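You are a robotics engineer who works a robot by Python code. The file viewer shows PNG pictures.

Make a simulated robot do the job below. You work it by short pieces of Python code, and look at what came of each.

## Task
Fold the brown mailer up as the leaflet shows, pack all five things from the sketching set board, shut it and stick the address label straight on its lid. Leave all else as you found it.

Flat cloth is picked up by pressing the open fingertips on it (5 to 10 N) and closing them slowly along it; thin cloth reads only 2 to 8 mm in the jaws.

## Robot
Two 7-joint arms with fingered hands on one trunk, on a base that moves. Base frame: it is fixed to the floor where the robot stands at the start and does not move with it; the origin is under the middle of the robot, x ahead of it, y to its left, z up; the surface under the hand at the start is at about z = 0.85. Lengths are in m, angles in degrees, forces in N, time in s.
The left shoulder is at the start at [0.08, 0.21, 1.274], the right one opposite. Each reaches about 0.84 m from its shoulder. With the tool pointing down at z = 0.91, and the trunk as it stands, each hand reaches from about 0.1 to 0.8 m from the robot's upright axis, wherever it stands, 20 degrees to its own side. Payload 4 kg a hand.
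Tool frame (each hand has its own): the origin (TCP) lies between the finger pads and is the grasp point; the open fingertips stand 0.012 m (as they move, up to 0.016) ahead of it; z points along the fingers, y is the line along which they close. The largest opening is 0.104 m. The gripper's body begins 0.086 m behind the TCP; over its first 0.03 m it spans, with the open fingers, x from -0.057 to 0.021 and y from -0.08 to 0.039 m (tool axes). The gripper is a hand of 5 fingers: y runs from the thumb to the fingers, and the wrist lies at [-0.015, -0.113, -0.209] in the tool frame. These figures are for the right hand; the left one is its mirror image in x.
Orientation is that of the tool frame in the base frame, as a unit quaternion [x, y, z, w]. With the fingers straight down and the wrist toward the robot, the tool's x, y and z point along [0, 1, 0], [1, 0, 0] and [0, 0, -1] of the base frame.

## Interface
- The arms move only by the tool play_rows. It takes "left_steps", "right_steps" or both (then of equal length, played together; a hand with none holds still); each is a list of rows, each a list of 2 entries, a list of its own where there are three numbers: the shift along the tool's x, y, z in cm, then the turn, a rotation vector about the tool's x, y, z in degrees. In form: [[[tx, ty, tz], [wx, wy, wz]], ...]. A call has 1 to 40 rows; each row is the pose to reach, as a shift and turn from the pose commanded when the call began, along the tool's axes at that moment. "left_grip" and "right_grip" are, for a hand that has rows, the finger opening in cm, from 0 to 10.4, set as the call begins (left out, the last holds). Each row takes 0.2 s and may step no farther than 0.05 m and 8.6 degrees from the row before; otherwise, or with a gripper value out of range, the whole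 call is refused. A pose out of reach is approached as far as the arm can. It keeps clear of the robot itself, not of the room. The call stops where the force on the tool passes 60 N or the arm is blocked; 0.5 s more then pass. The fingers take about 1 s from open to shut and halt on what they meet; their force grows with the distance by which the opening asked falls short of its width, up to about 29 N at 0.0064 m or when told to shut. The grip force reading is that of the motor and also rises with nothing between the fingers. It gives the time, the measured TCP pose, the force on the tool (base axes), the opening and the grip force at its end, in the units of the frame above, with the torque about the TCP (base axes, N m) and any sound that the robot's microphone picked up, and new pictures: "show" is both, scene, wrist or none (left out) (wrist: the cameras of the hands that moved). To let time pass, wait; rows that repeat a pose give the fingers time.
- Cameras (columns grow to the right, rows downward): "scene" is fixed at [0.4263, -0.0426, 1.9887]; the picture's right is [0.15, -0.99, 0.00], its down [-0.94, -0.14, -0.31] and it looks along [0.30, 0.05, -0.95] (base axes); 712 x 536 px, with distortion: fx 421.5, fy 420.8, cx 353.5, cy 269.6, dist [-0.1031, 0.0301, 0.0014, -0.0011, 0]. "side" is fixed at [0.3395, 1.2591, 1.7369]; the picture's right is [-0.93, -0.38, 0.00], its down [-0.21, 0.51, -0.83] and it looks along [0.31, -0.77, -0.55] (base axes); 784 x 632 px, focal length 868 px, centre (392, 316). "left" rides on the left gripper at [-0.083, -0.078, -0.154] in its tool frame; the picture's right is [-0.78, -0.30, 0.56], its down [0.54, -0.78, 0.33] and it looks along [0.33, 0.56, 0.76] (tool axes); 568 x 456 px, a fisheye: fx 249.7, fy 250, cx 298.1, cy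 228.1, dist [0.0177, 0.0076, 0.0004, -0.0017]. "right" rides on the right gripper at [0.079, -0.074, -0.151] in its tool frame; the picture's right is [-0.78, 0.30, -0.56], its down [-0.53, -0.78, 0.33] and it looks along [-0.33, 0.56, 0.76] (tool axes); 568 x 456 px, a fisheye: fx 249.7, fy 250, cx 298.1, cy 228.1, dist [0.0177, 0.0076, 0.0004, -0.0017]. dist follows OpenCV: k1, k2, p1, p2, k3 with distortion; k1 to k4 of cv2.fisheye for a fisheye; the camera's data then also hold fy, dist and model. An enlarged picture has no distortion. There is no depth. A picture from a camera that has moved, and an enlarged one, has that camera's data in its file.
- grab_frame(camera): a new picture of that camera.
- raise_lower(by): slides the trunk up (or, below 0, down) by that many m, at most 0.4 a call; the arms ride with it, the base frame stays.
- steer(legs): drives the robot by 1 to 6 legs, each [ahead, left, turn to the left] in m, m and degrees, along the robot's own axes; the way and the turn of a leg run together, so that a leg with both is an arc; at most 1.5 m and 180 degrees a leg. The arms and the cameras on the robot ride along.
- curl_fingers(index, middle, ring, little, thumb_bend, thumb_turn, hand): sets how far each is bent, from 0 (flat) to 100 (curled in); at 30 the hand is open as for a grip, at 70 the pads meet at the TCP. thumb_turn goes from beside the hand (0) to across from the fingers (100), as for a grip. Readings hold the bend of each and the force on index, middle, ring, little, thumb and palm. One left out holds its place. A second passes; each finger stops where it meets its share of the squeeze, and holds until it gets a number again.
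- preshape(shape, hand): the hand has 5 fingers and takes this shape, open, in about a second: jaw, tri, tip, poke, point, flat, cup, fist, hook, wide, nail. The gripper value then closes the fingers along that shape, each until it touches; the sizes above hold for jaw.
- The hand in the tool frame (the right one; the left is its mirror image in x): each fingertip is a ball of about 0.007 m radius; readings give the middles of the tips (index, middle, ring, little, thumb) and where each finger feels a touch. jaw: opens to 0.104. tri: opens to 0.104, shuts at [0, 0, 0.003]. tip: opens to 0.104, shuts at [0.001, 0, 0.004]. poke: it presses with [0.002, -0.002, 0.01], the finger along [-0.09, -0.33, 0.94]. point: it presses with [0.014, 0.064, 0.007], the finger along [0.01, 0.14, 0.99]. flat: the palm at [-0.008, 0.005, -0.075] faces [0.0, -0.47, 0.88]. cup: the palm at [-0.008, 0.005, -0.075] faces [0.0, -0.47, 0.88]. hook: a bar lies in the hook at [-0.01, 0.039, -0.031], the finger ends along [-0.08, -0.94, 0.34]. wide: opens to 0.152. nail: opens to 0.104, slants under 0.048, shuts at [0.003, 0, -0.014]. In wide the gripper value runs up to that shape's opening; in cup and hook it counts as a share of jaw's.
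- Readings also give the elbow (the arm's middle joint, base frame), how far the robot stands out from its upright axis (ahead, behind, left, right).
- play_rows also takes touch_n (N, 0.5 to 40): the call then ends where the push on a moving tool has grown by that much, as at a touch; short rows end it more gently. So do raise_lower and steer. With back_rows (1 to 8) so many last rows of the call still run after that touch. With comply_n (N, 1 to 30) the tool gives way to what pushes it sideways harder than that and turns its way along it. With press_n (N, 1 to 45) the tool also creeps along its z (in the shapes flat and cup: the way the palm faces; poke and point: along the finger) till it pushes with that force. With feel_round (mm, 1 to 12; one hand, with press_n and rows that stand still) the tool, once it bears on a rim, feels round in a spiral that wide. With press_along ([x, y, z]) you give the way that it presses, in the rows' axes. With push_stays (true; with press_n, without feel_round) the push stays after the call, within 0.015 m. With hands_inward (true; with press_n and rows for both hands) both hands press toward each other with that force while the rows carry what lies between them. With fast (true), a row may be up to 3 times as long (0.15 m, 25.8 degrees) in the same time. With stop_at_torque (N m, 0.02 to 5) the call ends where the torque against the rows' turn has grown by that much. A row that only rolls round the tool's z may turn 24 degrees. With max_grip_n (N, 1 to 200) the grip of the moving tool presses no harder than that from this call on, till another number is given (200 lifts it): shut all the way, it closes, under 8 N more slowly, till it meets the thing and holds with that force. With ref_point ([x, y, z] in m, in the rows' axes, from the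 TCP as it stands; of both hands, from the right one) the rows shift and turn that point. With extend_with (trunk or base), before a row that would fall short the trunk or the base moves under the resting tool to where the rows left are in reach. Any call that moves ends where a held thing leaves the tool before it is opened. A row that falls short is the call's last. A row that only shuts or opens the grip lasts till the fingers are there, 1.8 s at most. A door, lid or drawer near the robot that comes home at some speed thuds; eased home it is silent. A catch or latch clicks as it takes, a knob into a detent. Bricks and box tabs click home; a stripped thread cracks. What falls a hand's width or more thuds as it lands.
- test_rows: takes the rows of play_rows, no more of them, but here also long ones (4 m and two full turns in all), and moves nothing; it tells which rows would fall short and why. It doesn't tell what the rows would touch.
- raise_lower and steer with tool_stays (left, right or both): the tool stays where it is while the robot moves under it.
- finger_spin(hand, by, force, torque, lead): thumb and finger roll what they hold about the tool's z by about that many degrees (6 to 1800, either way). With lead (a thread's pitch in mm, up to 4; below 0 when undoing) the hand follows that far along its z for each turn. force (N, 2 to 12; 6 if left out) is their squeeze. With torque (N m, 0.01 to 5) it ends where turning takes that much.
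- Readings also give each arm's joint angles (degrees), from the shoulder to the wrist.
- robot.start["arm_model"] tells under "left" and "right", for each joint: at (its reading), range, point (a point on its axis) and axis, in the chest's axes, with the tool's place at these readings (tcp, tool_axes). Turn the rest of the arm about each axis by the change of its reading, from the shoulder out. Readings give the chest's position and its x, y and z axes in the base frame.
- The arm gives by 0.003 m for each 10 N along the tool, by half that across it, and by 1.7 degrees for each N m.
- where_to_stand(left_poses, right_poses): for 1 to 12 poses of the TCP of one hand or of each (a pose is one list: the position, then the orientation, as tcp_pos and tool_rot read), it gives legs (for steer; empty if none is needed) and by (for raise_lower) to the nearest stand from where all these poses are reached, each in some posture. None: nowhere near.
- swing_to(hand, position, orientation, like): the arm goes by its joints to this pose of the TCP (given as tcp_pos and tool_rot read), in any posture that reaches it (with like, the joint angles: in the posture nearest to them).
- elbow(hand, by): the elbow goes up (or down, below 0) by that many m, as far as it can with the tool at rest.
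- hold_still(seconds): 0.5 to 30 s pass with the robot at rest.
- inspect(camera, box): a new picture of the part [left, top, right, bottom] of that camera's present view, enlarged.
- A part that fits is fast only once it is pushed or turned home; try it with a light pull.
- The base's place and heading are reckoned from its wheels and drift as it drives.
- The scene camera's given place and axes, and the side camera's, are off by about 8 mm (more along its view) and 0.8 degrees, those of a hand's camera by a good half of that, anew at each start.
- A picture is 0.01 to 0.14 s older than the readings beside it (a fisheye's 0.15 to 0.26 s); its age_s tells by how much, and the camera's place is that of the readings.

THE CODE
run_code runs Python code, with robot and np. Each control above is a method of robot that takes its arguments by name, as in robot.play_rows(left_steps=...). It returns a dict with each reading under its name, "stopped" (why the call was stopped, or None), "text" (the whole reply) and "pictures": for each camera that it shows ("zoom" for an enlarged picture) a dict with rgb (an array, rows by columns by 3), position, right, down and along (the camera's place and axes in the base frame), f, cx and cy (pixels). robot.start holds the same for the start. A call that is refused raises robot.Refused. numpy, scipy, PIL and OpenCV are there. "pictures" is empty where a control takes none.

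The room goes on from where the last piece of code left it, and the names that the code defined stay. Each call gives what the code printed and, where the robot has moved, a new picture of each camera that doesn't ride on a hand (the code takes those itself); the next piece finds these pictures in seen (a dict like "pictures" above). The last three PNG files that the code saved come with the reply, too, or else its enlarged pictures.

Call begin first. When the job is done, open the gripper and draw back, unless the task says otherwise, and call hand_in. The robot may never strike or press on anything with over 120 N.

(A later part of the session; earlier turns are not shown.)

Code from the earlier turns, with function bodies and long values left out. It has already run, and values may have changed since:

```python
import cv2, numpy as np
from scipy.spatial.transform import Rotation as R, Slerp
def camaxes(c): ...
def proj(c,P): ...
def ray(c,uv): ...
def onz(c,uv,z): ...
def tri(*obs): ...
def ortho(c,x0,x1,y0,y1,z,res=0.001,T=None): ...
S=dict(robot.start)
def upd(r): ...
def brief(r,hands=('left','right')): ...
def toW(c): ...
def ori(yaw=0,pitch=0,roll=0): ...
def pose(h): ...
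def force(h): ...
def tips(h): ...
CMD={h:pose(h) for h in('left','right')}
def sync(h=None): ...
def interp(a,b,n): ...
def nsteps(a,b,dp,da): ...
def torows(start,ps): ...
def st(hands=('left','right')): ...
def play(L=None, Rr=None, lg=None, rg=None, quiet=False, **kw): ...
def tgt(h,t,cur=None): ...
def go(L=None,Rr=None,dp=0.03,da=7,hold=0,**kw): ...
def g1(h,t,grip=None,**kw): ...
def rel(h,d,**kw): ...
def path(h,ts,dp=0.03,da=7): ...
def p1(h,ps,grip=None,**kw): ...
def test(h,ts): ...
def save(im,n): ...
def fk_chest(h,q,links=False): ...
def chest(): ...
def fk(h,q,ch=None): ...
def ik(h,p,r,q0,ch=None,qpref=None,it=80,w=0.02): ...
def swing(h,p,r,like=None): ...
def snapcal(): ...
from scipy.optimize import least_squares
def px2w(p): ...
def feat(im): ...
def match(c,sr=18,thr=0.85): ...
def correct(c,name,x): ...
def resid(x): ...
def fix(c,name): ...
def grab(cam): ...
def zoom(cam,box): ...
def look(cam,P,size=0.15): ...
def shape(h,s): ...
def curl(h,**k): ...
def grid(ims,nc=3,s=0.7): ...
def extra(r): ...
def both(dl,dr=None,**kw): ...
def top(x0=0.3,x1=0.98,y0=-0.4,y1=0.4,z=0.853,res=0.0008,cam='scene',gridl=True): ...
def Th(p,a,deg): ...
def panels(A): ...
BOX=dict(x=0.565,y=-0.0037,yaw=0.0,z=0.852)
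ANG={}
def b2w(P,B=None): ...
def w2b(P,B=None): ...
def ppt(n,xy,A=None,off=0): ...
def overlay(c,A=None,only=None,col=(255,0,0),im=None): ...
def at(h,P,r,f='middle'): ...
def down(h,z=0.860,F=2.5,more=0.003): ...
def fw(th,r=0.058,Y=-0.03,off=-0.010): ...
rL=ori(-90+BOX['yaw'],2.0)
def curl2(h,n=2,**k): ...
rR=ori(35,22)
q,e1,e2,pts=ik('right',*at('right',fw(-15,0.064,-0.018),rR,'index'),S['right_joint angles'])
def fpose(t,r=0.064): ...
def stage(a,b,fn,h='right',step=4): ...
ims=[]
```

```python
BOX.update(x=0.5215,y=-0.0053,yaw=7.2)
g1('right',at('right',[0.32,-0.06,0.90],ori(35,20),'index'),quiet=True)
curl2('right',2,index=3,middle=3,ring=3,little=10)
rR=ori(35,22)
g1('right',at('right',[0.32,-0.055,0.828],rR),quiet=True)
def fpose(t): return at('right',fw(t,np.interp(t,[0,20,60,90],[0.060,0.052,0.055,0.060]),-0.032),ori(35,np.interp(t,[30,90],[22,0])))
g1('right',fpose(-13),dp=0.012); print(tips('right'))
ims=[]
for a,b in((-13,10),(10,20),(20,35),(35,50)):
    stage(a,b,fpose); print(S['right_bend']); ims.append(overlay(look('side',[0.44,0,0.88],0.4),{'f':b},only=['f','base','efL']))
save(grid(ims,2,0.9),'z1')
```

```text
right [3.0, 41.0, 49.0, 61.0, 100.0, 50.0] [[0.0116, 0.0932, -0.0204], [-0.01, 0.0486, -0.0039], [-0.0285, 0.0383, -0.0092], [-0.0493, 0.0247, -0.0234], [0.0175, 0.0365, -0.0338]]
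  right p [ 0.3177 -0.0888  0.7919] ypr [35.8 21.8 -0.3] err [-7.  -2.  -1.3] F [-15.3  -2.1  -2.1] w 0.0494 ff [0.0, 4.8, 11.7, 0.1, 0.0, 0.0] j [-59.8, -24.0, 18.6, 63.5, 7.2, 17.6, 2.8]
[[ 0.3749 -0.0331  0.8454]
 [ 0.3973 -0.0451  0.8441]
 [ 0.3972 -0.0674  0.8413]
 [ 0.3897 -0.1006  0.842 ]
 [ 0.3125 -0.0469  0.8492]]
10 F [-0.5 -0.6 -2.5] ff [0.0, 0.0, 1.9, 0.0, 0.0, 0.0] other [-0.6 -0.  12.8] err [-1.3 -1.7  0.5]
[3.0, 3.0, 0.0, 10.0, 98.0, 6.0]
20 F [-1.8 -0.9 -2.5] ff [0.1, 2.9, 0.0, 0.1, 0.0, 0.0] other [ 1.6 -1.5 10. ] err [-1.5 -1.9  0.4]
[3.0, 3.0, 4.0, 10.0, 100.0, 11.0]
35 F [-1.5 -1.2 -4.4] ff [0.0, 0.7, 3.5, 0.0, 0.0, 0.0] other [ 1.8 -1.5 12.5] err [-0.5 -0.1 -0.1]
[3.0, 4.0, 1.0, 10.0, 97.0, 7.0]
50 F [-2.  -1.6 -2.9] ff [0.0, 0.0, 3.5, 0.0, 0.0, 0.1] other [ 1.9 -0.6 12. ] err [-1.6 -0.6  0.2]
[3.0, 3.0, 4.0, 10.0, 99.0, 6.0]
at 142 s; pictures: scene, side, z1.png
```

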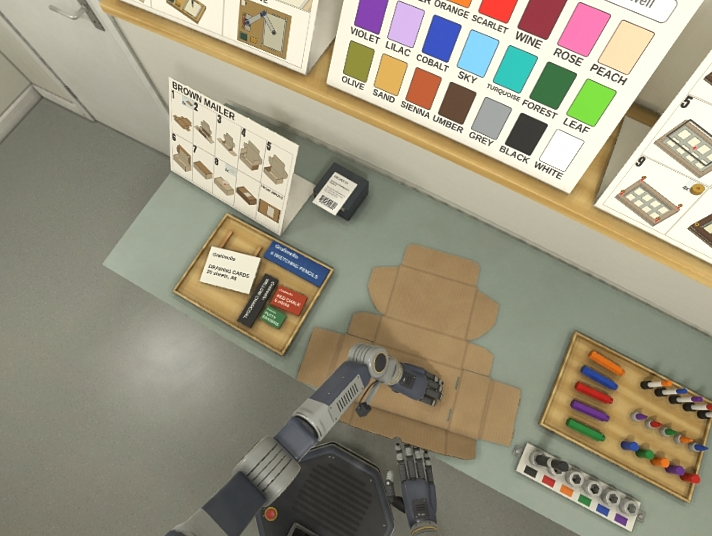

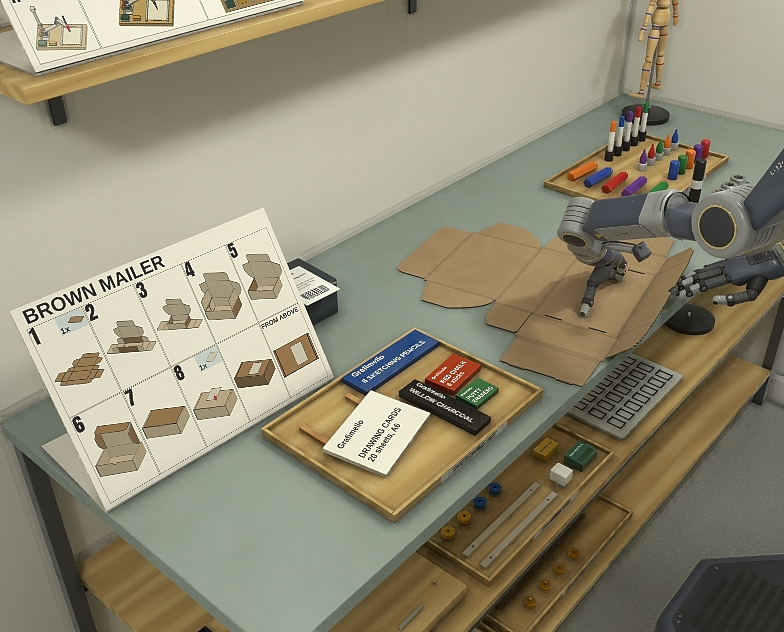

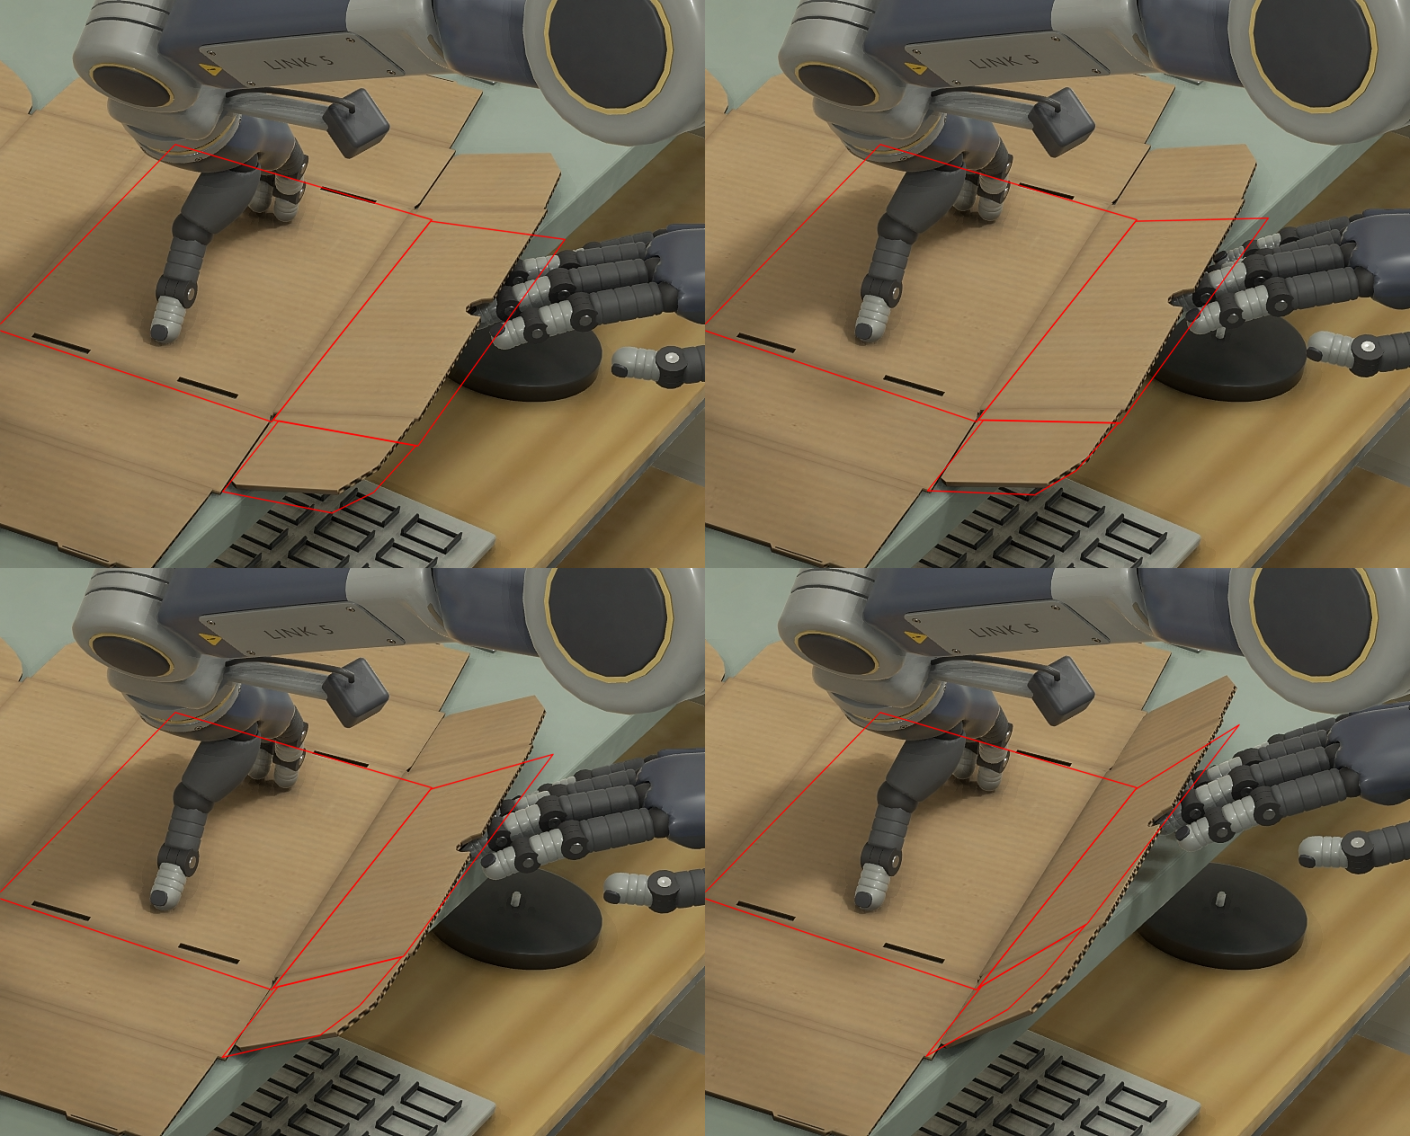

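```python
def settle(h,maxn=8):
    for i in range(maxn):
        a=np.array(S[h+'_fingertips']); upd(robot.hold_still(seconds=0.6))
        if np.abs(np.array(S[h+'_fingertips'])-a).max()<0.0006: break
    print(h,S[h+'_bend'],S[h+'_fingertips'])
def curl2(h,**k): curl(h,**k); settle(h)
def shape(h,s):
    r=upd(robot.preshape(shape=s,hand=h)); extra(r); settle(h); return r
def brown(im):
    f=cv2.GaussianBlur(im.astype(np.float32),(0,0),0.8); return (f[...,0]-f[...,1])/(f.sum(2)+20)*100
EDG={'t':[0,3,6],'dL':[3,4],'dR':[3,4],'iL':[0,1,2],'iR':[0,1,2],'ebL':[1,3],'ebR':[1,3],'sL':[0,2],'sR':[0,2],'efL':[1,3],'efR':[1,3]}
def autofit(c,names,sr=(22,10,5),keys=('x','y','yaw'),edges=None):
    G=brown(c['rgb']); E=edges or EDG
    def pts(B):
        out=[]; PN=panels(ANG)
        for n in names:
            T,P=PN[n]; W=b2w(P@T[:3,:3].T+T[:3,3],B); ce=proj(c,W.mean(0))
            for i in E[n]:
                a,b=W[i],W[(i+1)%len(W)]; k=max(3,int(np.linalg.norm(b-a)/0.006))
                q=proj(c,np.linspace(a,b,k+2)[1:-1]); d=proj(c,b)-proj(c,a); nr=np.array([d[1],-d[0]])/np.linalg.norm(d)
                if nr@(q.mean(0)-ce)<0: nr=-nr
                out+=[np.r_[p,nr] for p in q]
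        return np.array(out)
    for s in sr:
        Q=pts(BOX); t=np.arange(-s,s+0.1,0.5); XY=(Q[:,None,:2]+t[None,:,None]*Q[:,None,2:]).astype(np.float32)
        V=cv2.remap(G,XY[...,0],XY[...,1],cv2.INTER_LINEAR,borderMode=cv2.BORDER_REPLICATE); D=V[:,:-4]-V[:,4:]
        j=D.argmax(1); ok=(D.max(1)>2.5); tg=Q[:,:2]+t[j+2][:,None]*Q[:,2:]
        def f(v):
            B=dict(BOX); B.update(zip(keys,v)); q=pts(B); return (((q[:,:2]-tg)*Q[:,2:]).sum(1))[ok]
        so=least_squares(f,[BOX[k] for k in keys],loss='cauchy',f_scale=max(1,s/5),x_scale=[1 if k=='yaw' else 0.005 for k in keys],diff_step=1e-4)
        BOX.update(zip(keys,map(float,so.x)))
    print('fit',{k:round(v,4) for k,v in BOX.items()},'n',ok.sum(),'/',len(ok),'med',np.median(np.abs(so.fun)))
BOX.update(yaw=11,x=0.527)
c=look('scene',[0.62,0,0.85],0.8); autofit(c,['t','dL','dR','iR','ebR','ebL','iL'])
save(overlay(c,{'f':50}),'z1')
save(overlay(look('side',[0.46,0,0.88],0.4),{'f':50}),'z2')
```

```text
Traceback (most recent call last):
  File "code26", line 35, in <module>
    c=look('scene',[0.62,0,0.85],0.8); autofit(c,['t','dL','dR','iR','ebR','ebL','iL'])
                                       ~~~~~~~^^^^^^^^^^^^^^^^^^^^^^^^^^^^^^^^^^^^^^^^^
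  File "code26", line 31, in autofit
    so=least_squares(f,[BOX[k] for k in keys],loss='cauchy',f_scale=max(1,s/5),x_scale=[1 if k=='yaw' else 0.005 for k in keys],diff_step=1e-4)
  File "code26", line 30, in f
    B=dict(BOX); B.update(zip(keys,v)); q=pts(B); return (((q[:,:2]-tg)*Q[:,2:]).sum(1))[ok]
                                                            ~~~~~~~^~~
ValueError: operands could not be broadcast together with shapes (219,2) (220,2)
at 142 s; pictures: 167_zoom.png
```

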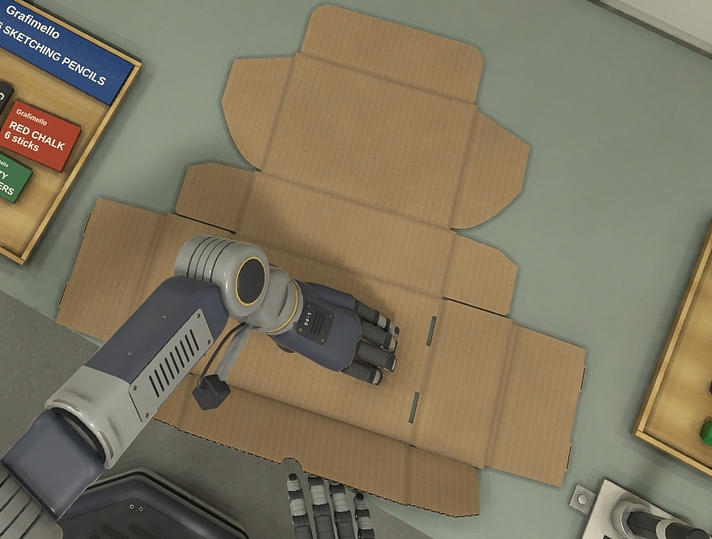

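```python
def autofit(c,names,sr=(22,10,5),keys=('x','y','yaw'),edges=None):
    G=brown(c['rgb']); E=edges or EDG
    def pts(B):
        out=[]; PN=panels(ANG)
        for n in names:
            T,P=PN[n]; W=b2w(P@T[:3,:3].T+T[:3,3],B); ce=proj(c,W.mean(0))
            for i in E[n]:
                a,b=W[i],W[(i+1)%len(W)]; k=max(3,int(np.linalg.norm(P[(i+1)%len(W)]-P[i])/0.006))
                q=proj(c,np.linspace(a,b,k+2)[1:-1]); d=proj(c,b)-proj(c,a); nr=np.array([d[1],-d[0]])/np.linalg.norm(d)
                if nr@(q.mean(0)-ce)<0: nr=-nr
                out+=[np.r_[p,nr] for p in q]
        return np.array(out)
    for s in sr:
        Q=pts(BOX); t=np.arange(-s,s+0.1,0.5); XY=(Q[:,None,:2]+t[None,:,None]*Q[:,None,2:]).astype(np.float32)
        V=cv2.remap(G,XY[...,0],XY[...,1],cv2.INTER_LINEAR,borderMode=cv2.BORDER_REPLICATE); D=V[:,:-4]-V[:,4:]
        j=D.argmax(1); ok=(D.max(1)>2.0); tg=Q[:,:2]+t[j+2][:,None]*Q[:,2:]
        v0=np.array([BOX[k] for k in keys]); sca=np.array([1 if k=='yaw' else 0.005 for k in keys])
        def f(v):
            B=dict(BOX); B.update(zip(keys,v0+v*sca)); q=pts(B); return (((q[:,:2]-tg)*Q[:,2:]).sum(1))[ok]
        so=least_squares(f,np.zeros(len(keys)),loss='cauchy',f_scale=max(1,s/5))
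        BOX.update(zip(keys,map(float,v0+so.x*sca)))
    print('fit',{k:round(v,4) for k,v in BOX.items()},'n',ok.sum(),'/',len(ok),'med',np.median(np.abs(so.fun)))
BOX.update(yaw=11,x=0.527,y=-0.005)
autofit(c,['t','dL','dR','iR','ebR','ebL','iL'])
save(overlay(c,{'f':50}),'z1')
save(overlay(look('side',[0.46,0,0.88],0.4),{'f':50}),'z2')
```

```text
fit {'x': 0.5314, 'y': -0.0069, 'yaw': 11.2467, 'z': 0.852} n 218 / 220 med 0.5082450038433062
at 142 s; pictures: z1.png, z2.png
```

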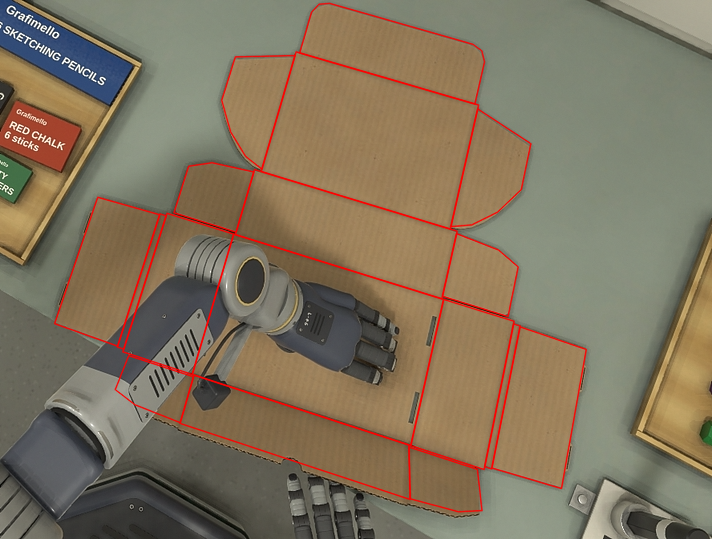

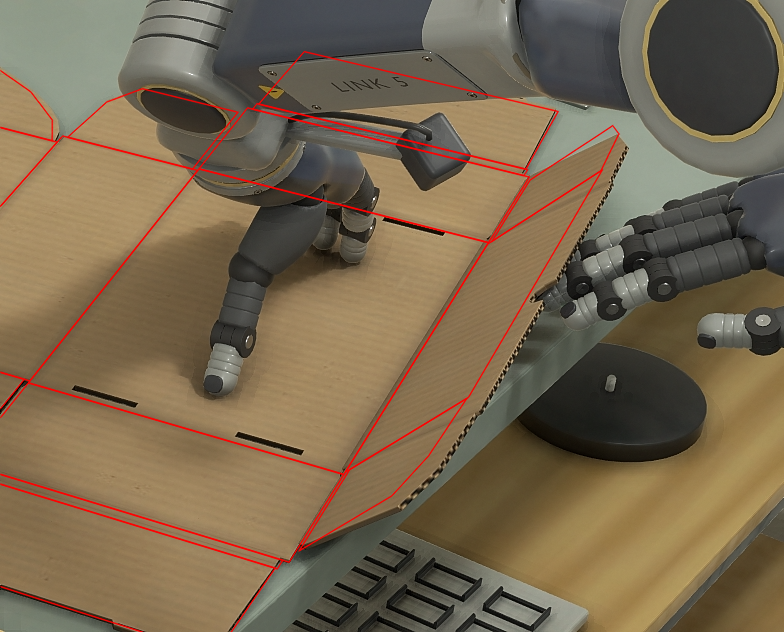

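```python
rel('left',[0,0,-0.002],dp=0.001,hold=2)
def fpose(t): return at('right',fw(t,np.interp(t,[0,20,60,90],[0.060,0.052,0.055,0.060]),-0.028),ori(35,np.interp(t,[30,90],[22,0])))
g1('right',fpose(50),dp=0.004,da=2,quiet=True)
ims=[]
for a,b in((50,75),(75,100)):
    stage(a,b,fpose); ims.append(overlay(look('scene',[0.48,0,0.88],0.45),{'f':b},only=['f','base','efL','efR']))
for a,b in((100,90),(90,80),(80,70),(70,60),(60,50)):
    stage(a,b,fpose)
c=look('scene',[0.62,0,0.85],0.8); autofit(c,['t','dL','dR','iR','ebR','ebL','iL'])
ims.append(overlay(look('scene',[0.48,0,0.88],0.45),{'f':70},only=['f','base','efL','efR']))
save(grid(ims,3,0.9),'z1'); save(overlay(look('side',[0.46,0,0.88],0.4),{'f':70}),'z2')
```

```text
!! off target left [ 4.5929 -0.7453  8.    ] 1.1780155592816994
  left p [ 0.5185 -0.0022  0.8515] ypr [-83.4   0.9   0.3] err [0. 0. 0.] F [ 0.6 -0.4 15. ] w 0.1402 ff [1.8, 2.3, 0.1, 0.0, 11.0, 0.0] j [-10.1, 38.5, -6.3, 24.4, 48.2, -56.7, -93.2]
75 F [-3.5 -0.4 -1.1] ff [0.1, 3.2, 0.1, 0.0, 0.1, 0.1] other [ 2.  -1.2 15.3] err [-0.4  0.8  3.5]
100 F [-3.1 -0.3  0.2] ff [0.1, 0.1, 2.9, 0.1, 0.0, 0.0] other [ 0.7  0.4 15.7] err [-0.9 -0.9  3.2]
90 F [-1.7 -0.5 -1.2] ff [0.1, 1.3, 1.0, 0.1, 0.1, 0.1] other [ 0.5 -0.9 15.9] err [-1.  -0.9  1.1]
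80 F [-1.  -0.2 -1.8] ff [0.0, 0.0, 1.7, 0.0, 0.0, 0.1] other [ 1.5  0.1 15.5] err [ 0.3 -0.3  0.8]
70 F [0.7 0.5 0.9] ff [0.1, 0.0, 0.0, 0.0, 0.0, 0.0] other [ 0.2  0.4 14.8] err [ 0.1 -1.4  2.1]
60 F [ 0.1  0.1 -0.1] ff [0.1, 0.1, 0.0, 0.0, 0.1, 0.0] other [ 0.7  0.4 15. ] err [-0.  -0.5  0.7]
50 F [-0.4  0.1  0.1] ff [0.0, 0.0, 0.1, 0.0, 0.0, 0.0] other [ 0.4  0.3 16.4] err [-0.1 -1.3  1.6]
fit {'x': 0.5367, 'y': -0.0067, 'yaw': 13.4431, 'z': 0.852} n 217 / 220 med 0.6616384047796939
at 158 s; pictures: scene, side, z1.png, z2.png
```

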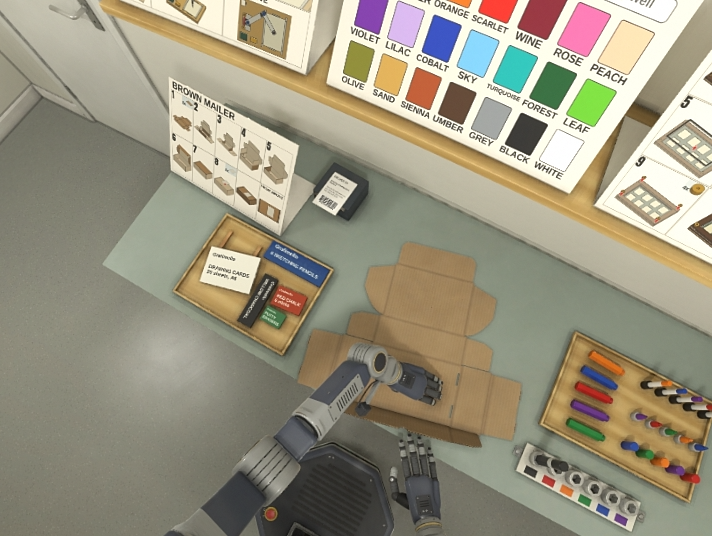

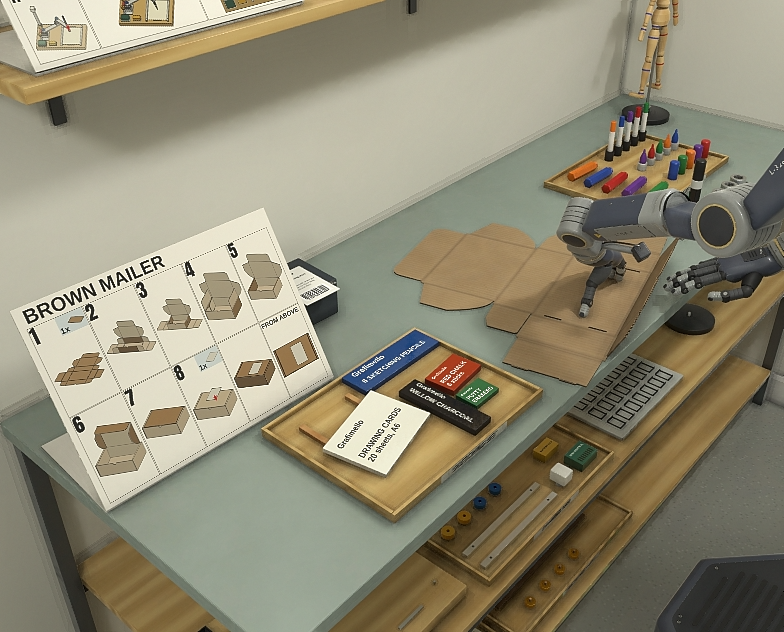

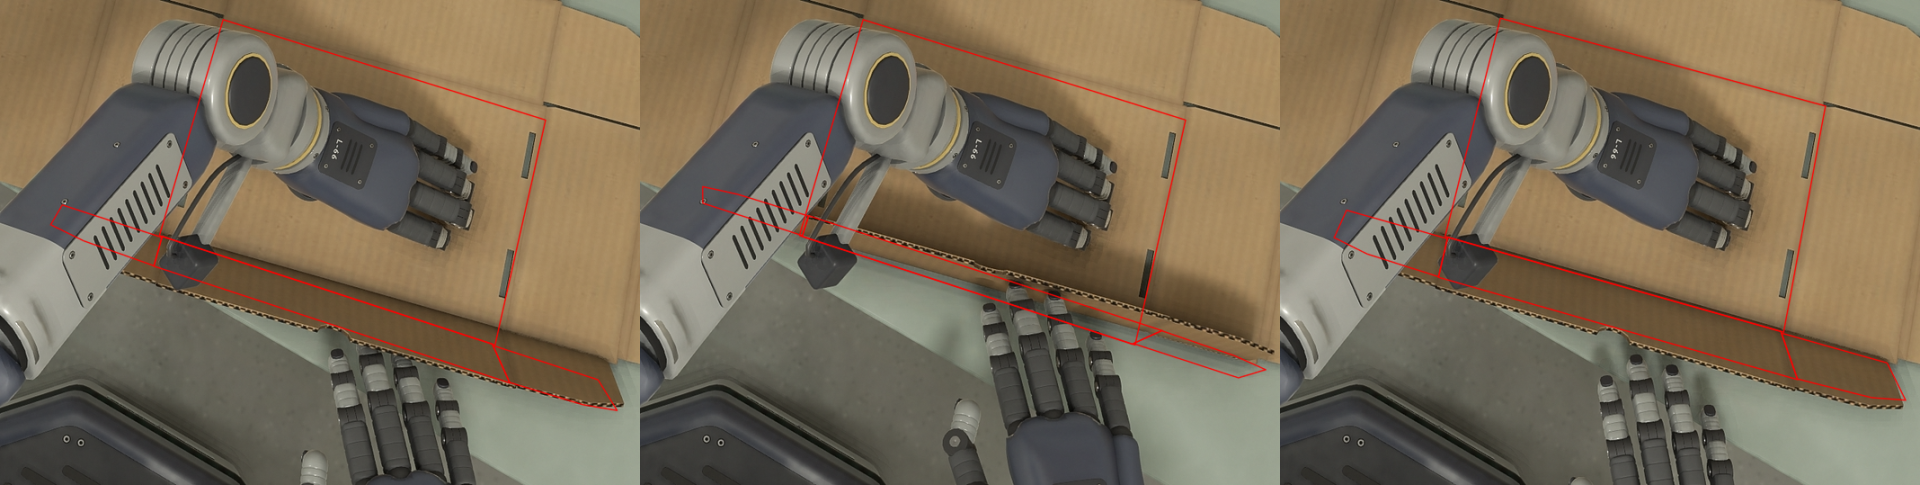

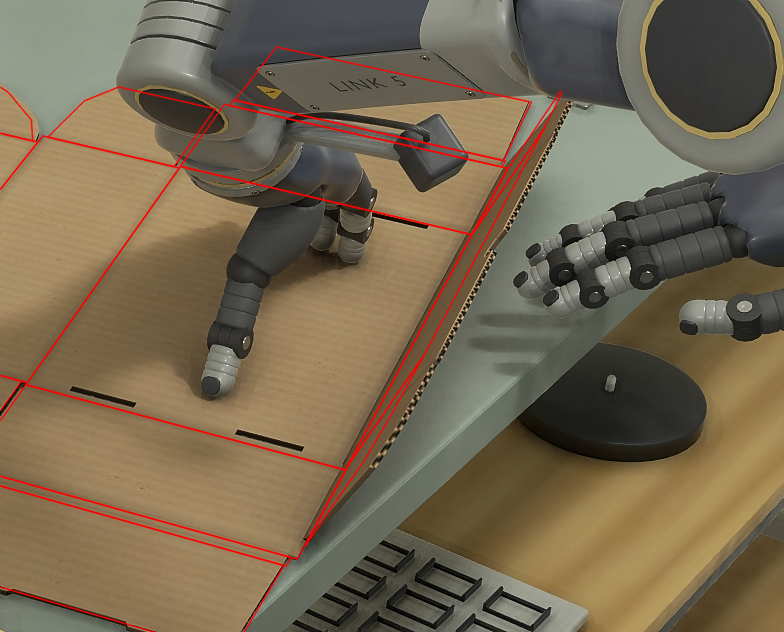

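```python
def play(L=None,Rr=None,lg=None,rg=None,quiet=False,**kw):
    n=max(len(L or []),len(Rr or [])); P={}
    if L: P['left']=list(L)+[L[-1]]*(n-len(L))
    if Rr: P['right']=list(Rr)+[Rr[-1]]*(n-len(Rr))
    i=0
    while i<n:
        m=min(40,n-i); a=dict(kw)
        for h in P:
            while m>1 and max(np.degrees((CMD[h][1].inv()*q[1]).magnitude()) for q in P[h][i:i+m])>170: m-=1
        for h in P: a[h+'_steps']=torows(CMD[h],P[h][i:i+m])
        if i==0:
            if lg is not None: a['left_grip']=lg
            if rg is not None: a['right_grip']=rg
        r=upd(robot.play_rows(**a))
        if not r['stopped']: extra(r)
        for h in P:
            CMD[h]=P[h][i+m-1]; p,q=pose(h); e=np.linalg.norm(p-CMD[h][0]); ea=np.degrees((q.inv()*CMD[h][1]).magnitude())
            if r['stopped'] or any(k in kw for k in('press_n','comply_n')): sync(h)
            elif e>0.02 or ea>6 or (np.linalg.norm(force(h))<2 and (e>0.0045 or ea>2)):
                print('  !! resync',h,np.round((p-CMD[h][0])*1000,1),round(ea,1)); sync(h)
        i+=m
        if r['stopped']: extra(r); break
    if not quiet: st(tuple(P))
    return r
g1('right',at('right',[0.36,-0.10,0.92],ori(35,5)),quiet=True)
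rel('left',[0,0,0.03],dp=0.01,hold=2)
g1('left',(b2w([0.018,0.0,0.02]),ori(-90+BOX['yaw'],1.0)),hold=2)
down('left',F=4,more=0.003)
```

```text
>> stopped in row 3 (left hand): the held thing left the tool; the commanded pose is now the measured one
  left p [ 0.5142 -0.0003  0.8578] ypr [-83.5   1.2  -0.2] err [0. 0. 0.] F [-0.4  0.2  0.2] w 0.1393 ff [0.0, 0.0, 0.1, 0.0, 0.0, 0.0] j [-9.5, 36.3, -6.5, 29.6, 47.2, -59.3, -91.0]
  left p [ 0.5528 -0.0025  0.8724] ypr [-76.7   1.1   0.1] err [-1.3  0.   0.4] F [-0.5  0.6 -0.1] w 0.1393 ff [0.1, 0.0, 0.0, 0.0, 0.0, 0.0] j [-10.1, 42.7, -5.2, 22.0, 47.1, -54.6, -87.0]
  >> stopped in row 6 (left hand): the force on the tool changed by as much as was asked; the commanded pose now lies on the row's line, as far along as the tool got
  left p [ 0.556  -0.0019  0.8514] ypr [-76.6   1.   -0.1] err [0.8 0.2 3.9] F [-0.9 -0.8  7.2] w 0.14 ff [0.0, 2.2, 0.1, 0.0, 5.0, 0.1] j [-11.2, 48.2, -2.8, 7.9, 50.3, -48.8, -95.1]
[[ 0.5681 -0.0766  0.8619]
 [ 0.5852 -0.0738  0.8606]
 [ 0.6001 -0.0708  0.8651]
 [ 0.6162 -0.0617  0.886 ]
 [ 0.5361  0.0743  0.8594]]
at 166 s; pictures: scene, side
```

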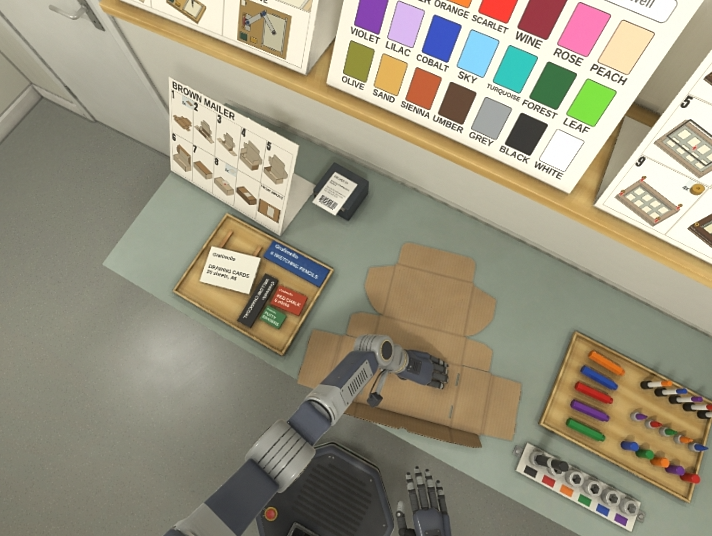

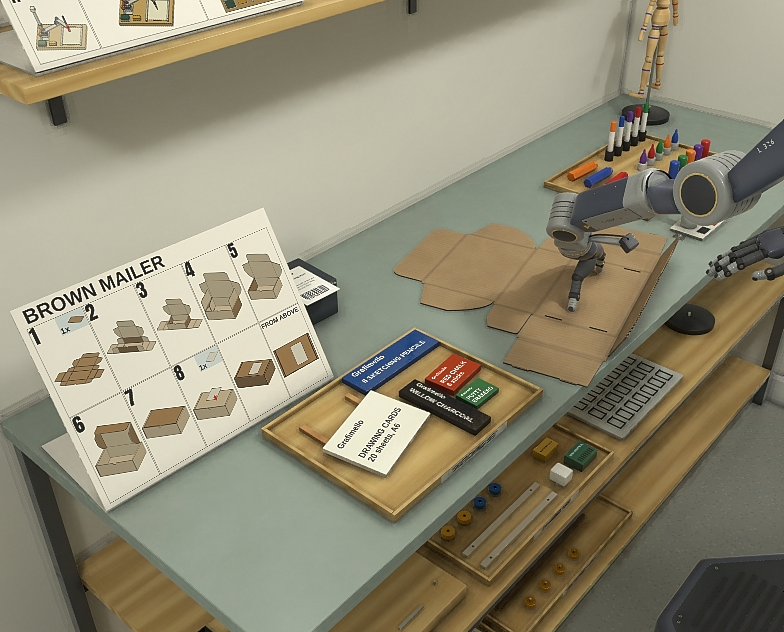

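```python
def drag(h,x,y,yaw,dp=0.004,da=1.2):
    p,r=CMD[h]; pb=w2b(p); B=dict(BOX); B.update(x=x,y=y,yaw=yaw)
    g1(h,(b2w(pb,B),R.from_euler('z',yaw-BOX['yaw'],degrees=True)*r),dp=dp,da=da,hold=2); BOX.update(B)
rel('left',[0,0,-0.002],dp=0.001,quiet=True)
drag('left',0.50,-0.004,-1.0)
ANG['f']=66
c=look('scene',[0.60,0,0.85],0.8); autofit(c,['t','dL','dR','iR','ebR','ebL','iL'],sr=(35,15,5))
save(overlay(c),'z1')
```

```text
left p [ 0.5221 -0.0056  0.8494] ypr [-90.6   1.7   0.7] err [ 2.9 -1.5  3.9] F [3.  0.4 7.2] w 0.1426 ff [0.0, 5.4, 0.1, 0.0, 1.7, 0.1] j [-11.2, 45.0, -4.2, 13.2, 49.4, -58.0, -103.7]
fit {'x': 0.4689, 'y': -0.0141, 'yaw': -0.8376, 'z': 0.852} n 48 / 220 med 1.7630769844454703
at 170 s; pictures: scene, side, z1.png
```

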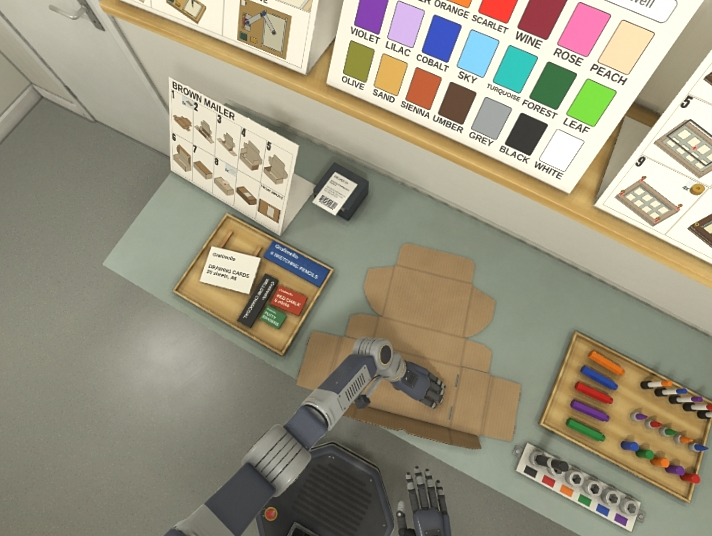

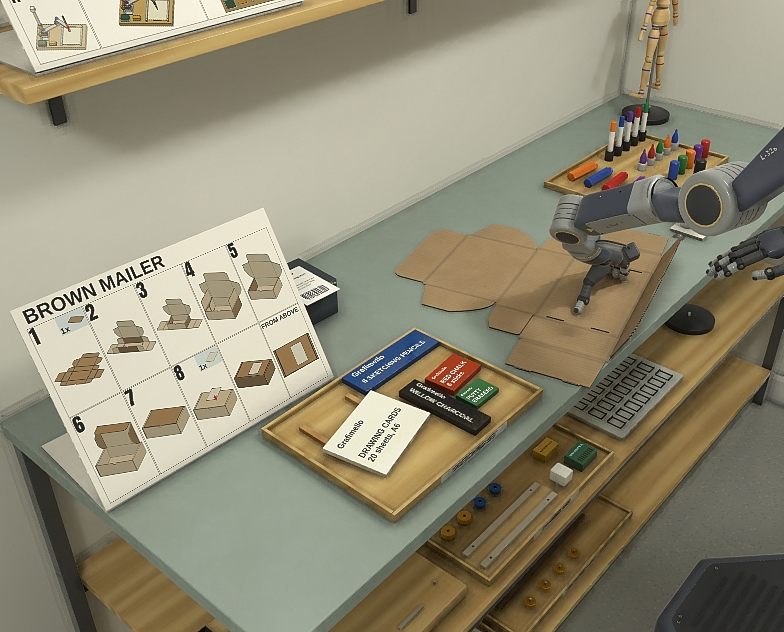

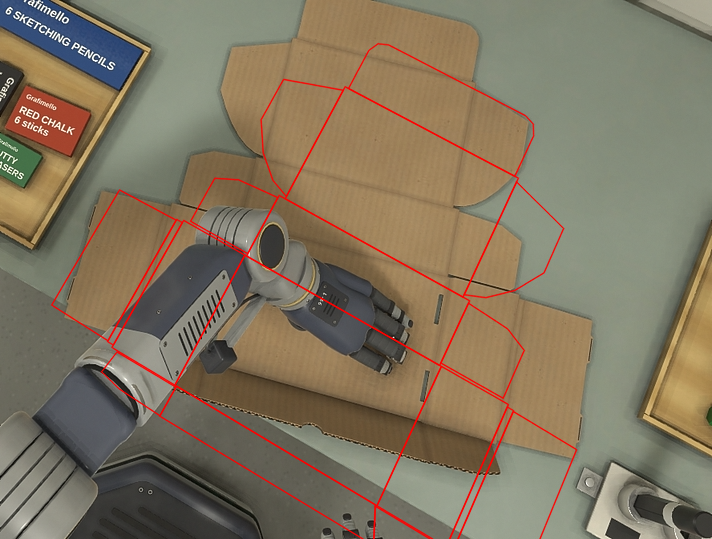

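```python
def g1s(h,t,**kw):
    # a move that goes on after the 'held thing left' stop
    t=tgt(h,t)
    for i in range(3):
        r=g1(h,t,**kw)
        if not(r['stopped'] and 'held thing' in str(r['stopped'])): break
    return r
def up(h,dz=0.03,**kw): return g1s(h,CMD[h][0]+[0,0,dz],dp=kw.pop('dp',0.012),quiet=True,**kw)
def trunk(z,stay='both'):
    by=z-S['chest position'][2]
    r=upd(robot.raise_lower(by=float(by),tool_stays=stay) if stay else robot.raise_lower(by=float(by))); extra(r); sync(); print('chest',S['chest position'])
up('left',0.025)
trunk(1.36)
BOX.update(x=0.535,y=-0.0067,yaw=13)
c=look('scene',[0.62,0,0.85],0.8); autofit(c,['t','dL','dR','iR','ebR','ebL','iL'])
g1('left',(b2w([0.018,0.0,0.02]),ori(-90+BOX['yaw'],0.5)),hold=2,quiet=True)
down('left',F=4,more=0.006)
def fpose(t,Y=0.006): return at('right',fw(t,0.058,Y),ori(BOX['yaw']+15,np.interp(t,[60,120],[8,-8])))
g1('right',at('right',fw(50,0.058,0.006,-0.03),ori(BOX['yaw']+15,8)))
g1('right',fpose(58),dp=0.01); print(tips('right'))
save(look('side',[0.46,0,0.90],0.4),'z2')
```

```text
chest [0.0018, -0.0019, 1.3631]
fit {'x': 0.532, 'y': -0.0068, 'yaw': 13.7619, 'z': 0.852} n 217 / 220 med 0.5139768507727759
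  >> stopped in row 5 (left hand): the force on the tool changed by as much as was asked; the commanded pose now lies on the row's line, as far along as the tool got
  left p [ 0.5508 -0.0047  0.8509] ypr [-76.2   1.6  -0. ] err [ 0.7 -1.4  4.9] F [-1.2  1.2 10.9] w 0.1414 ff [0.0, 7.2, 0.0, 0.0, 3.3, 0.0] j [-9.5, 38.2, -5.3, 36.8, 42.7, -61.6, -78.4]
[[ 0.5636 -0.0793  0.8621]
 [ 0.5798 -0.0779  0.8606]
 [ 0.5954 -0.0732  0.8653]
 [ 0.6114 -0.0637  0.8862]
 [ 0.5314  0.0735  0.8595]]
  right p [ 0.3012 -0.0719  0.8478] ypr [28.8  8.2 -0.1] err [-0.6  0.6  0.6] F [ 0.6 -0.5  0.4] w 0.0493 ff [0.1, 0.0, 0.1, 0.1, 0.1, 0.1] j [-39.0, -31.3, 4.3, 102.4, -6.7, -26.6, 12.1]
  right p [ 0.3228 -0.0663  0.8666] ypr [28.8  8.  -0.1] err [0.5 1.2 0.6] F [ 0.4 -0.4 -0.7] w 0.0493 ff [0.0, 0.0, 0.0, 0.1, 0.0, 0.0] j [-41.6, -28.2, 7.7, 104.6, -3.2, -31.9, 9.5]
[[ 0.3956 -0.0131  0.8998]
 [ 0.4152 -0.0281  0.8966]
 [ 0.4185 -0.0508  0.9014]
 [ 0.4044 -0.0805  0.9047]
 [ 0.3346 -0.0167  0.9182]]
at 181 s; pictures: scene, side, z2.png
```

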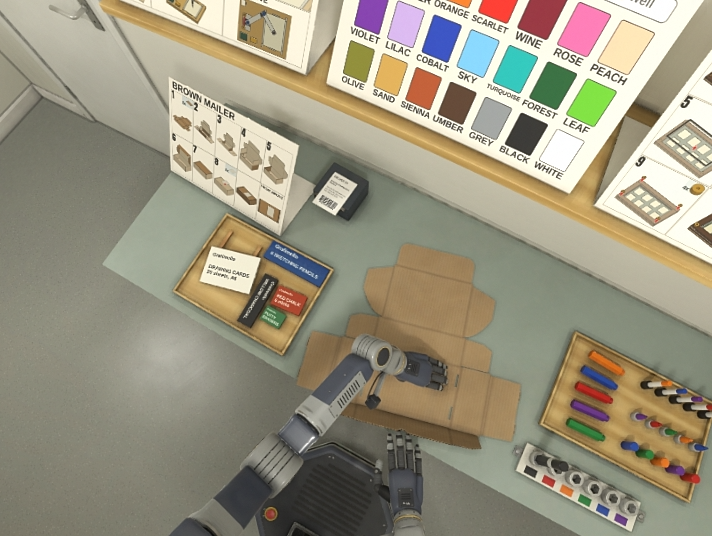

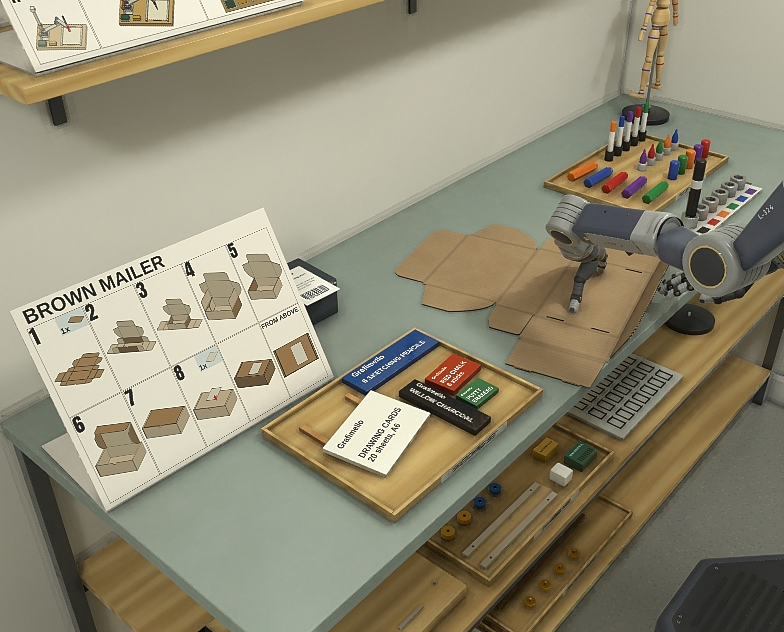

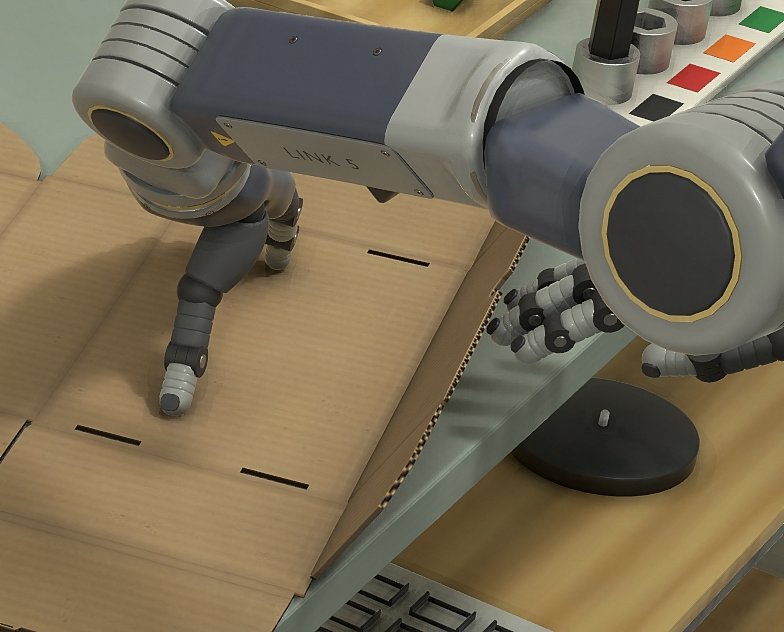

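```python
rel('left',[0,0,-0.003],dp=0.001,hold=2)
ims=[]
for a,b in((58,100),(100,124)):
    stage(a,b,fpose)
c=look('scene',[0.62,0,0.85],0.8); autofit(c,['t','dL','dR','iR','ebR','ebL','iL'])
ims.append(overlay(look('scene',[0.48,0,0.88],0.45),{'f':120},only=['f','base','efL','efR']))
stage(124,75,fpose)
ims.append(overlay(look('scene',[0.48,0,0.88],0.45),{'f':90},only=['f','base','efL','efR']))
save(grid(ims,2,1),'z1'); save(overlay(look('side',[0.46,0,0.88],0.4),{'f':90}),'z2')
```

```text
left p [ 0.5512 -0.0028  0.8492] ypr [-76.4   1.6   0.2] err [1.1 0.6 6.2] F [-1.   2.4 13.3] w 0.1415 ff [0.0, 8.5, 0.0, 0.0, 5.9, 0.1] j [-9.5, 38.6, -5.3, 36.1, 42.9, -61.5, -79.1]
100 F [-3.3  0.6 -0.3] ff [0.0, 3.3, 0.1, 0.0, 0.0, 0.0] other [-1.4  0.1 13.1] err [-1.5  1.2  0.7]
124 F [-3.7 -1.3  0.4] ff [0.0, 3.8, 0.0, 0.0, 0.0, 0.0] other [-0.8  1.1 14. ] err [-2.5  1.8  1.6]
fit {'x': 0.532, 'y': -0.0068, 'yaw': 13.7665, 'z': 0.852} n 216 / 220 med 0.5183719377437593
75 F [-0.2 -1.1 -0.4] ff [0.0, 0.1, 0.1, 0.0, 0.0, 0.0] other [-1.5  0.7 13.5] err [0.4 1.8 0.7]
at 192 s; pictures: scene, side, z1.png, z2.png
```

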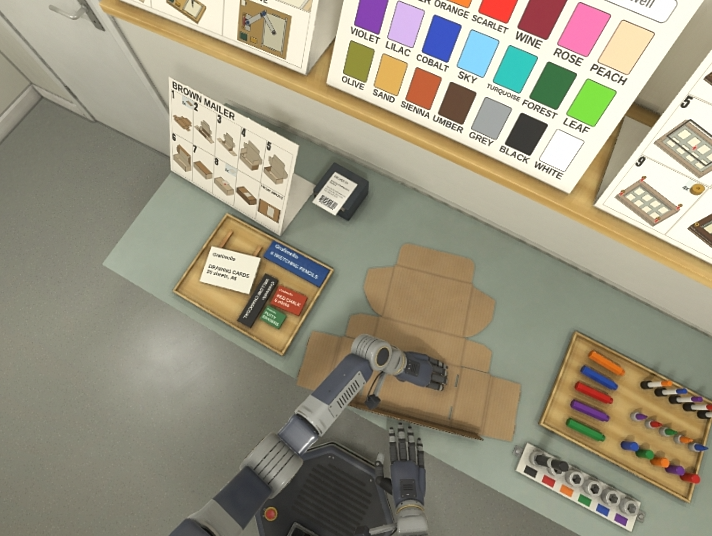

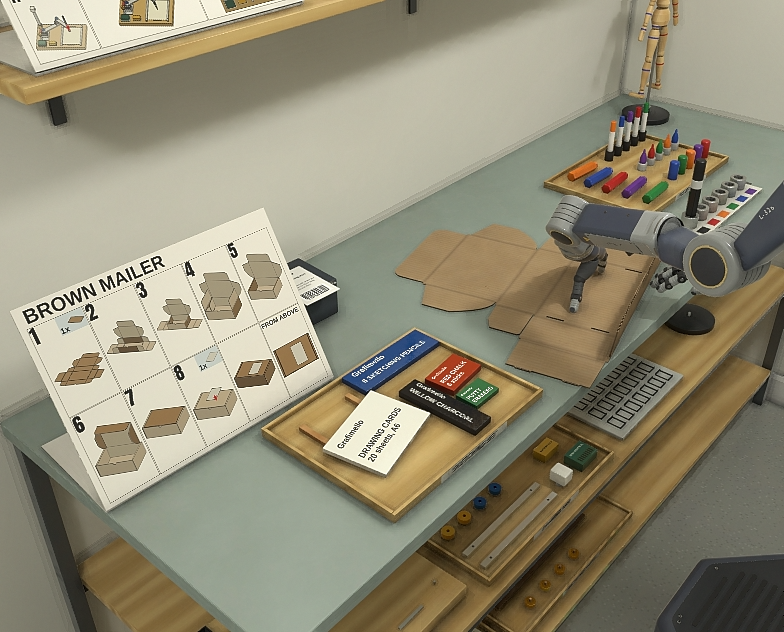

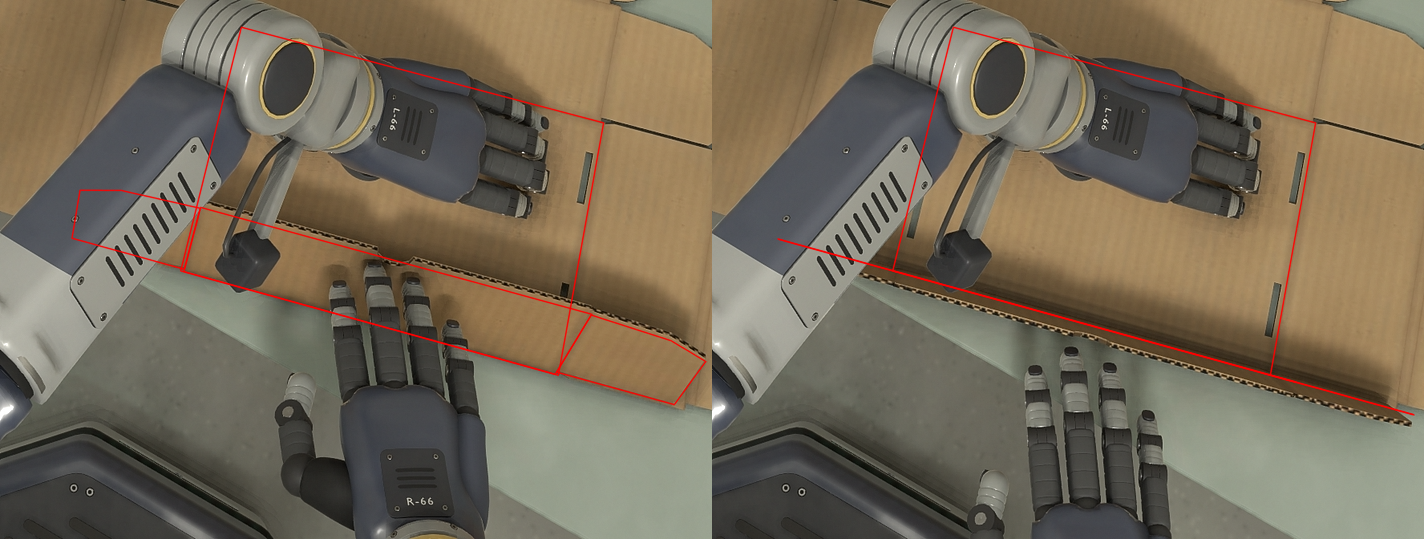

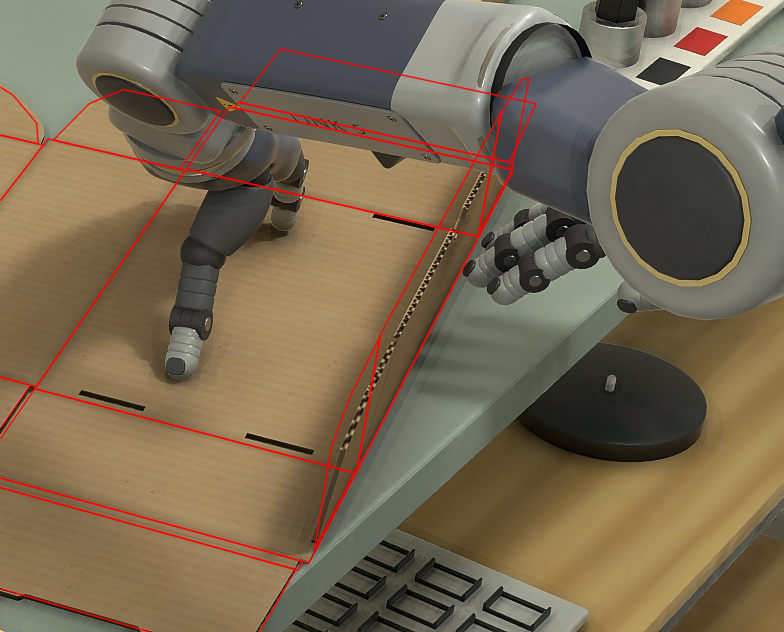

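```python
stage(75,133,fpose)
stage(133,75,fpose)
def ang_from(c,uv,n,key,xy,rng,A=None):
    A=dict(A if A is not None else ANG); best=[]
    for t in np.arange(rng[0],rng[1],0.5):
        A[key]=t; best.append((np.linalg.norm(proj(c,ppt(n,xy,A))-uv),t))
    return min(best)
ANG['f']=89
save(overlay(look('scene',[0.48,0,0.88],0.45),only=['f','base','efL','efR']),'z1'); save(overlay(look('side',[0.46,0,0.88],0.4)),'z2')
```

```text
133 F [-3.4 -2.1  1.2] ff [0.1, 3.8, 0.0, 0.0, 0.0, 0.0] other [0.3 3.1 9.4] err [-2.   1.3  1.2]
75 F [1.5 0.4 0.6] ff [0.0, 0.1, 0.1, 0.0, 0.0, 0.0] other [-0.2  0.7 14.8] err [-1.   1.7  0.7]
at 200 s; pictures: scene, side, z1.png, z2.png
```

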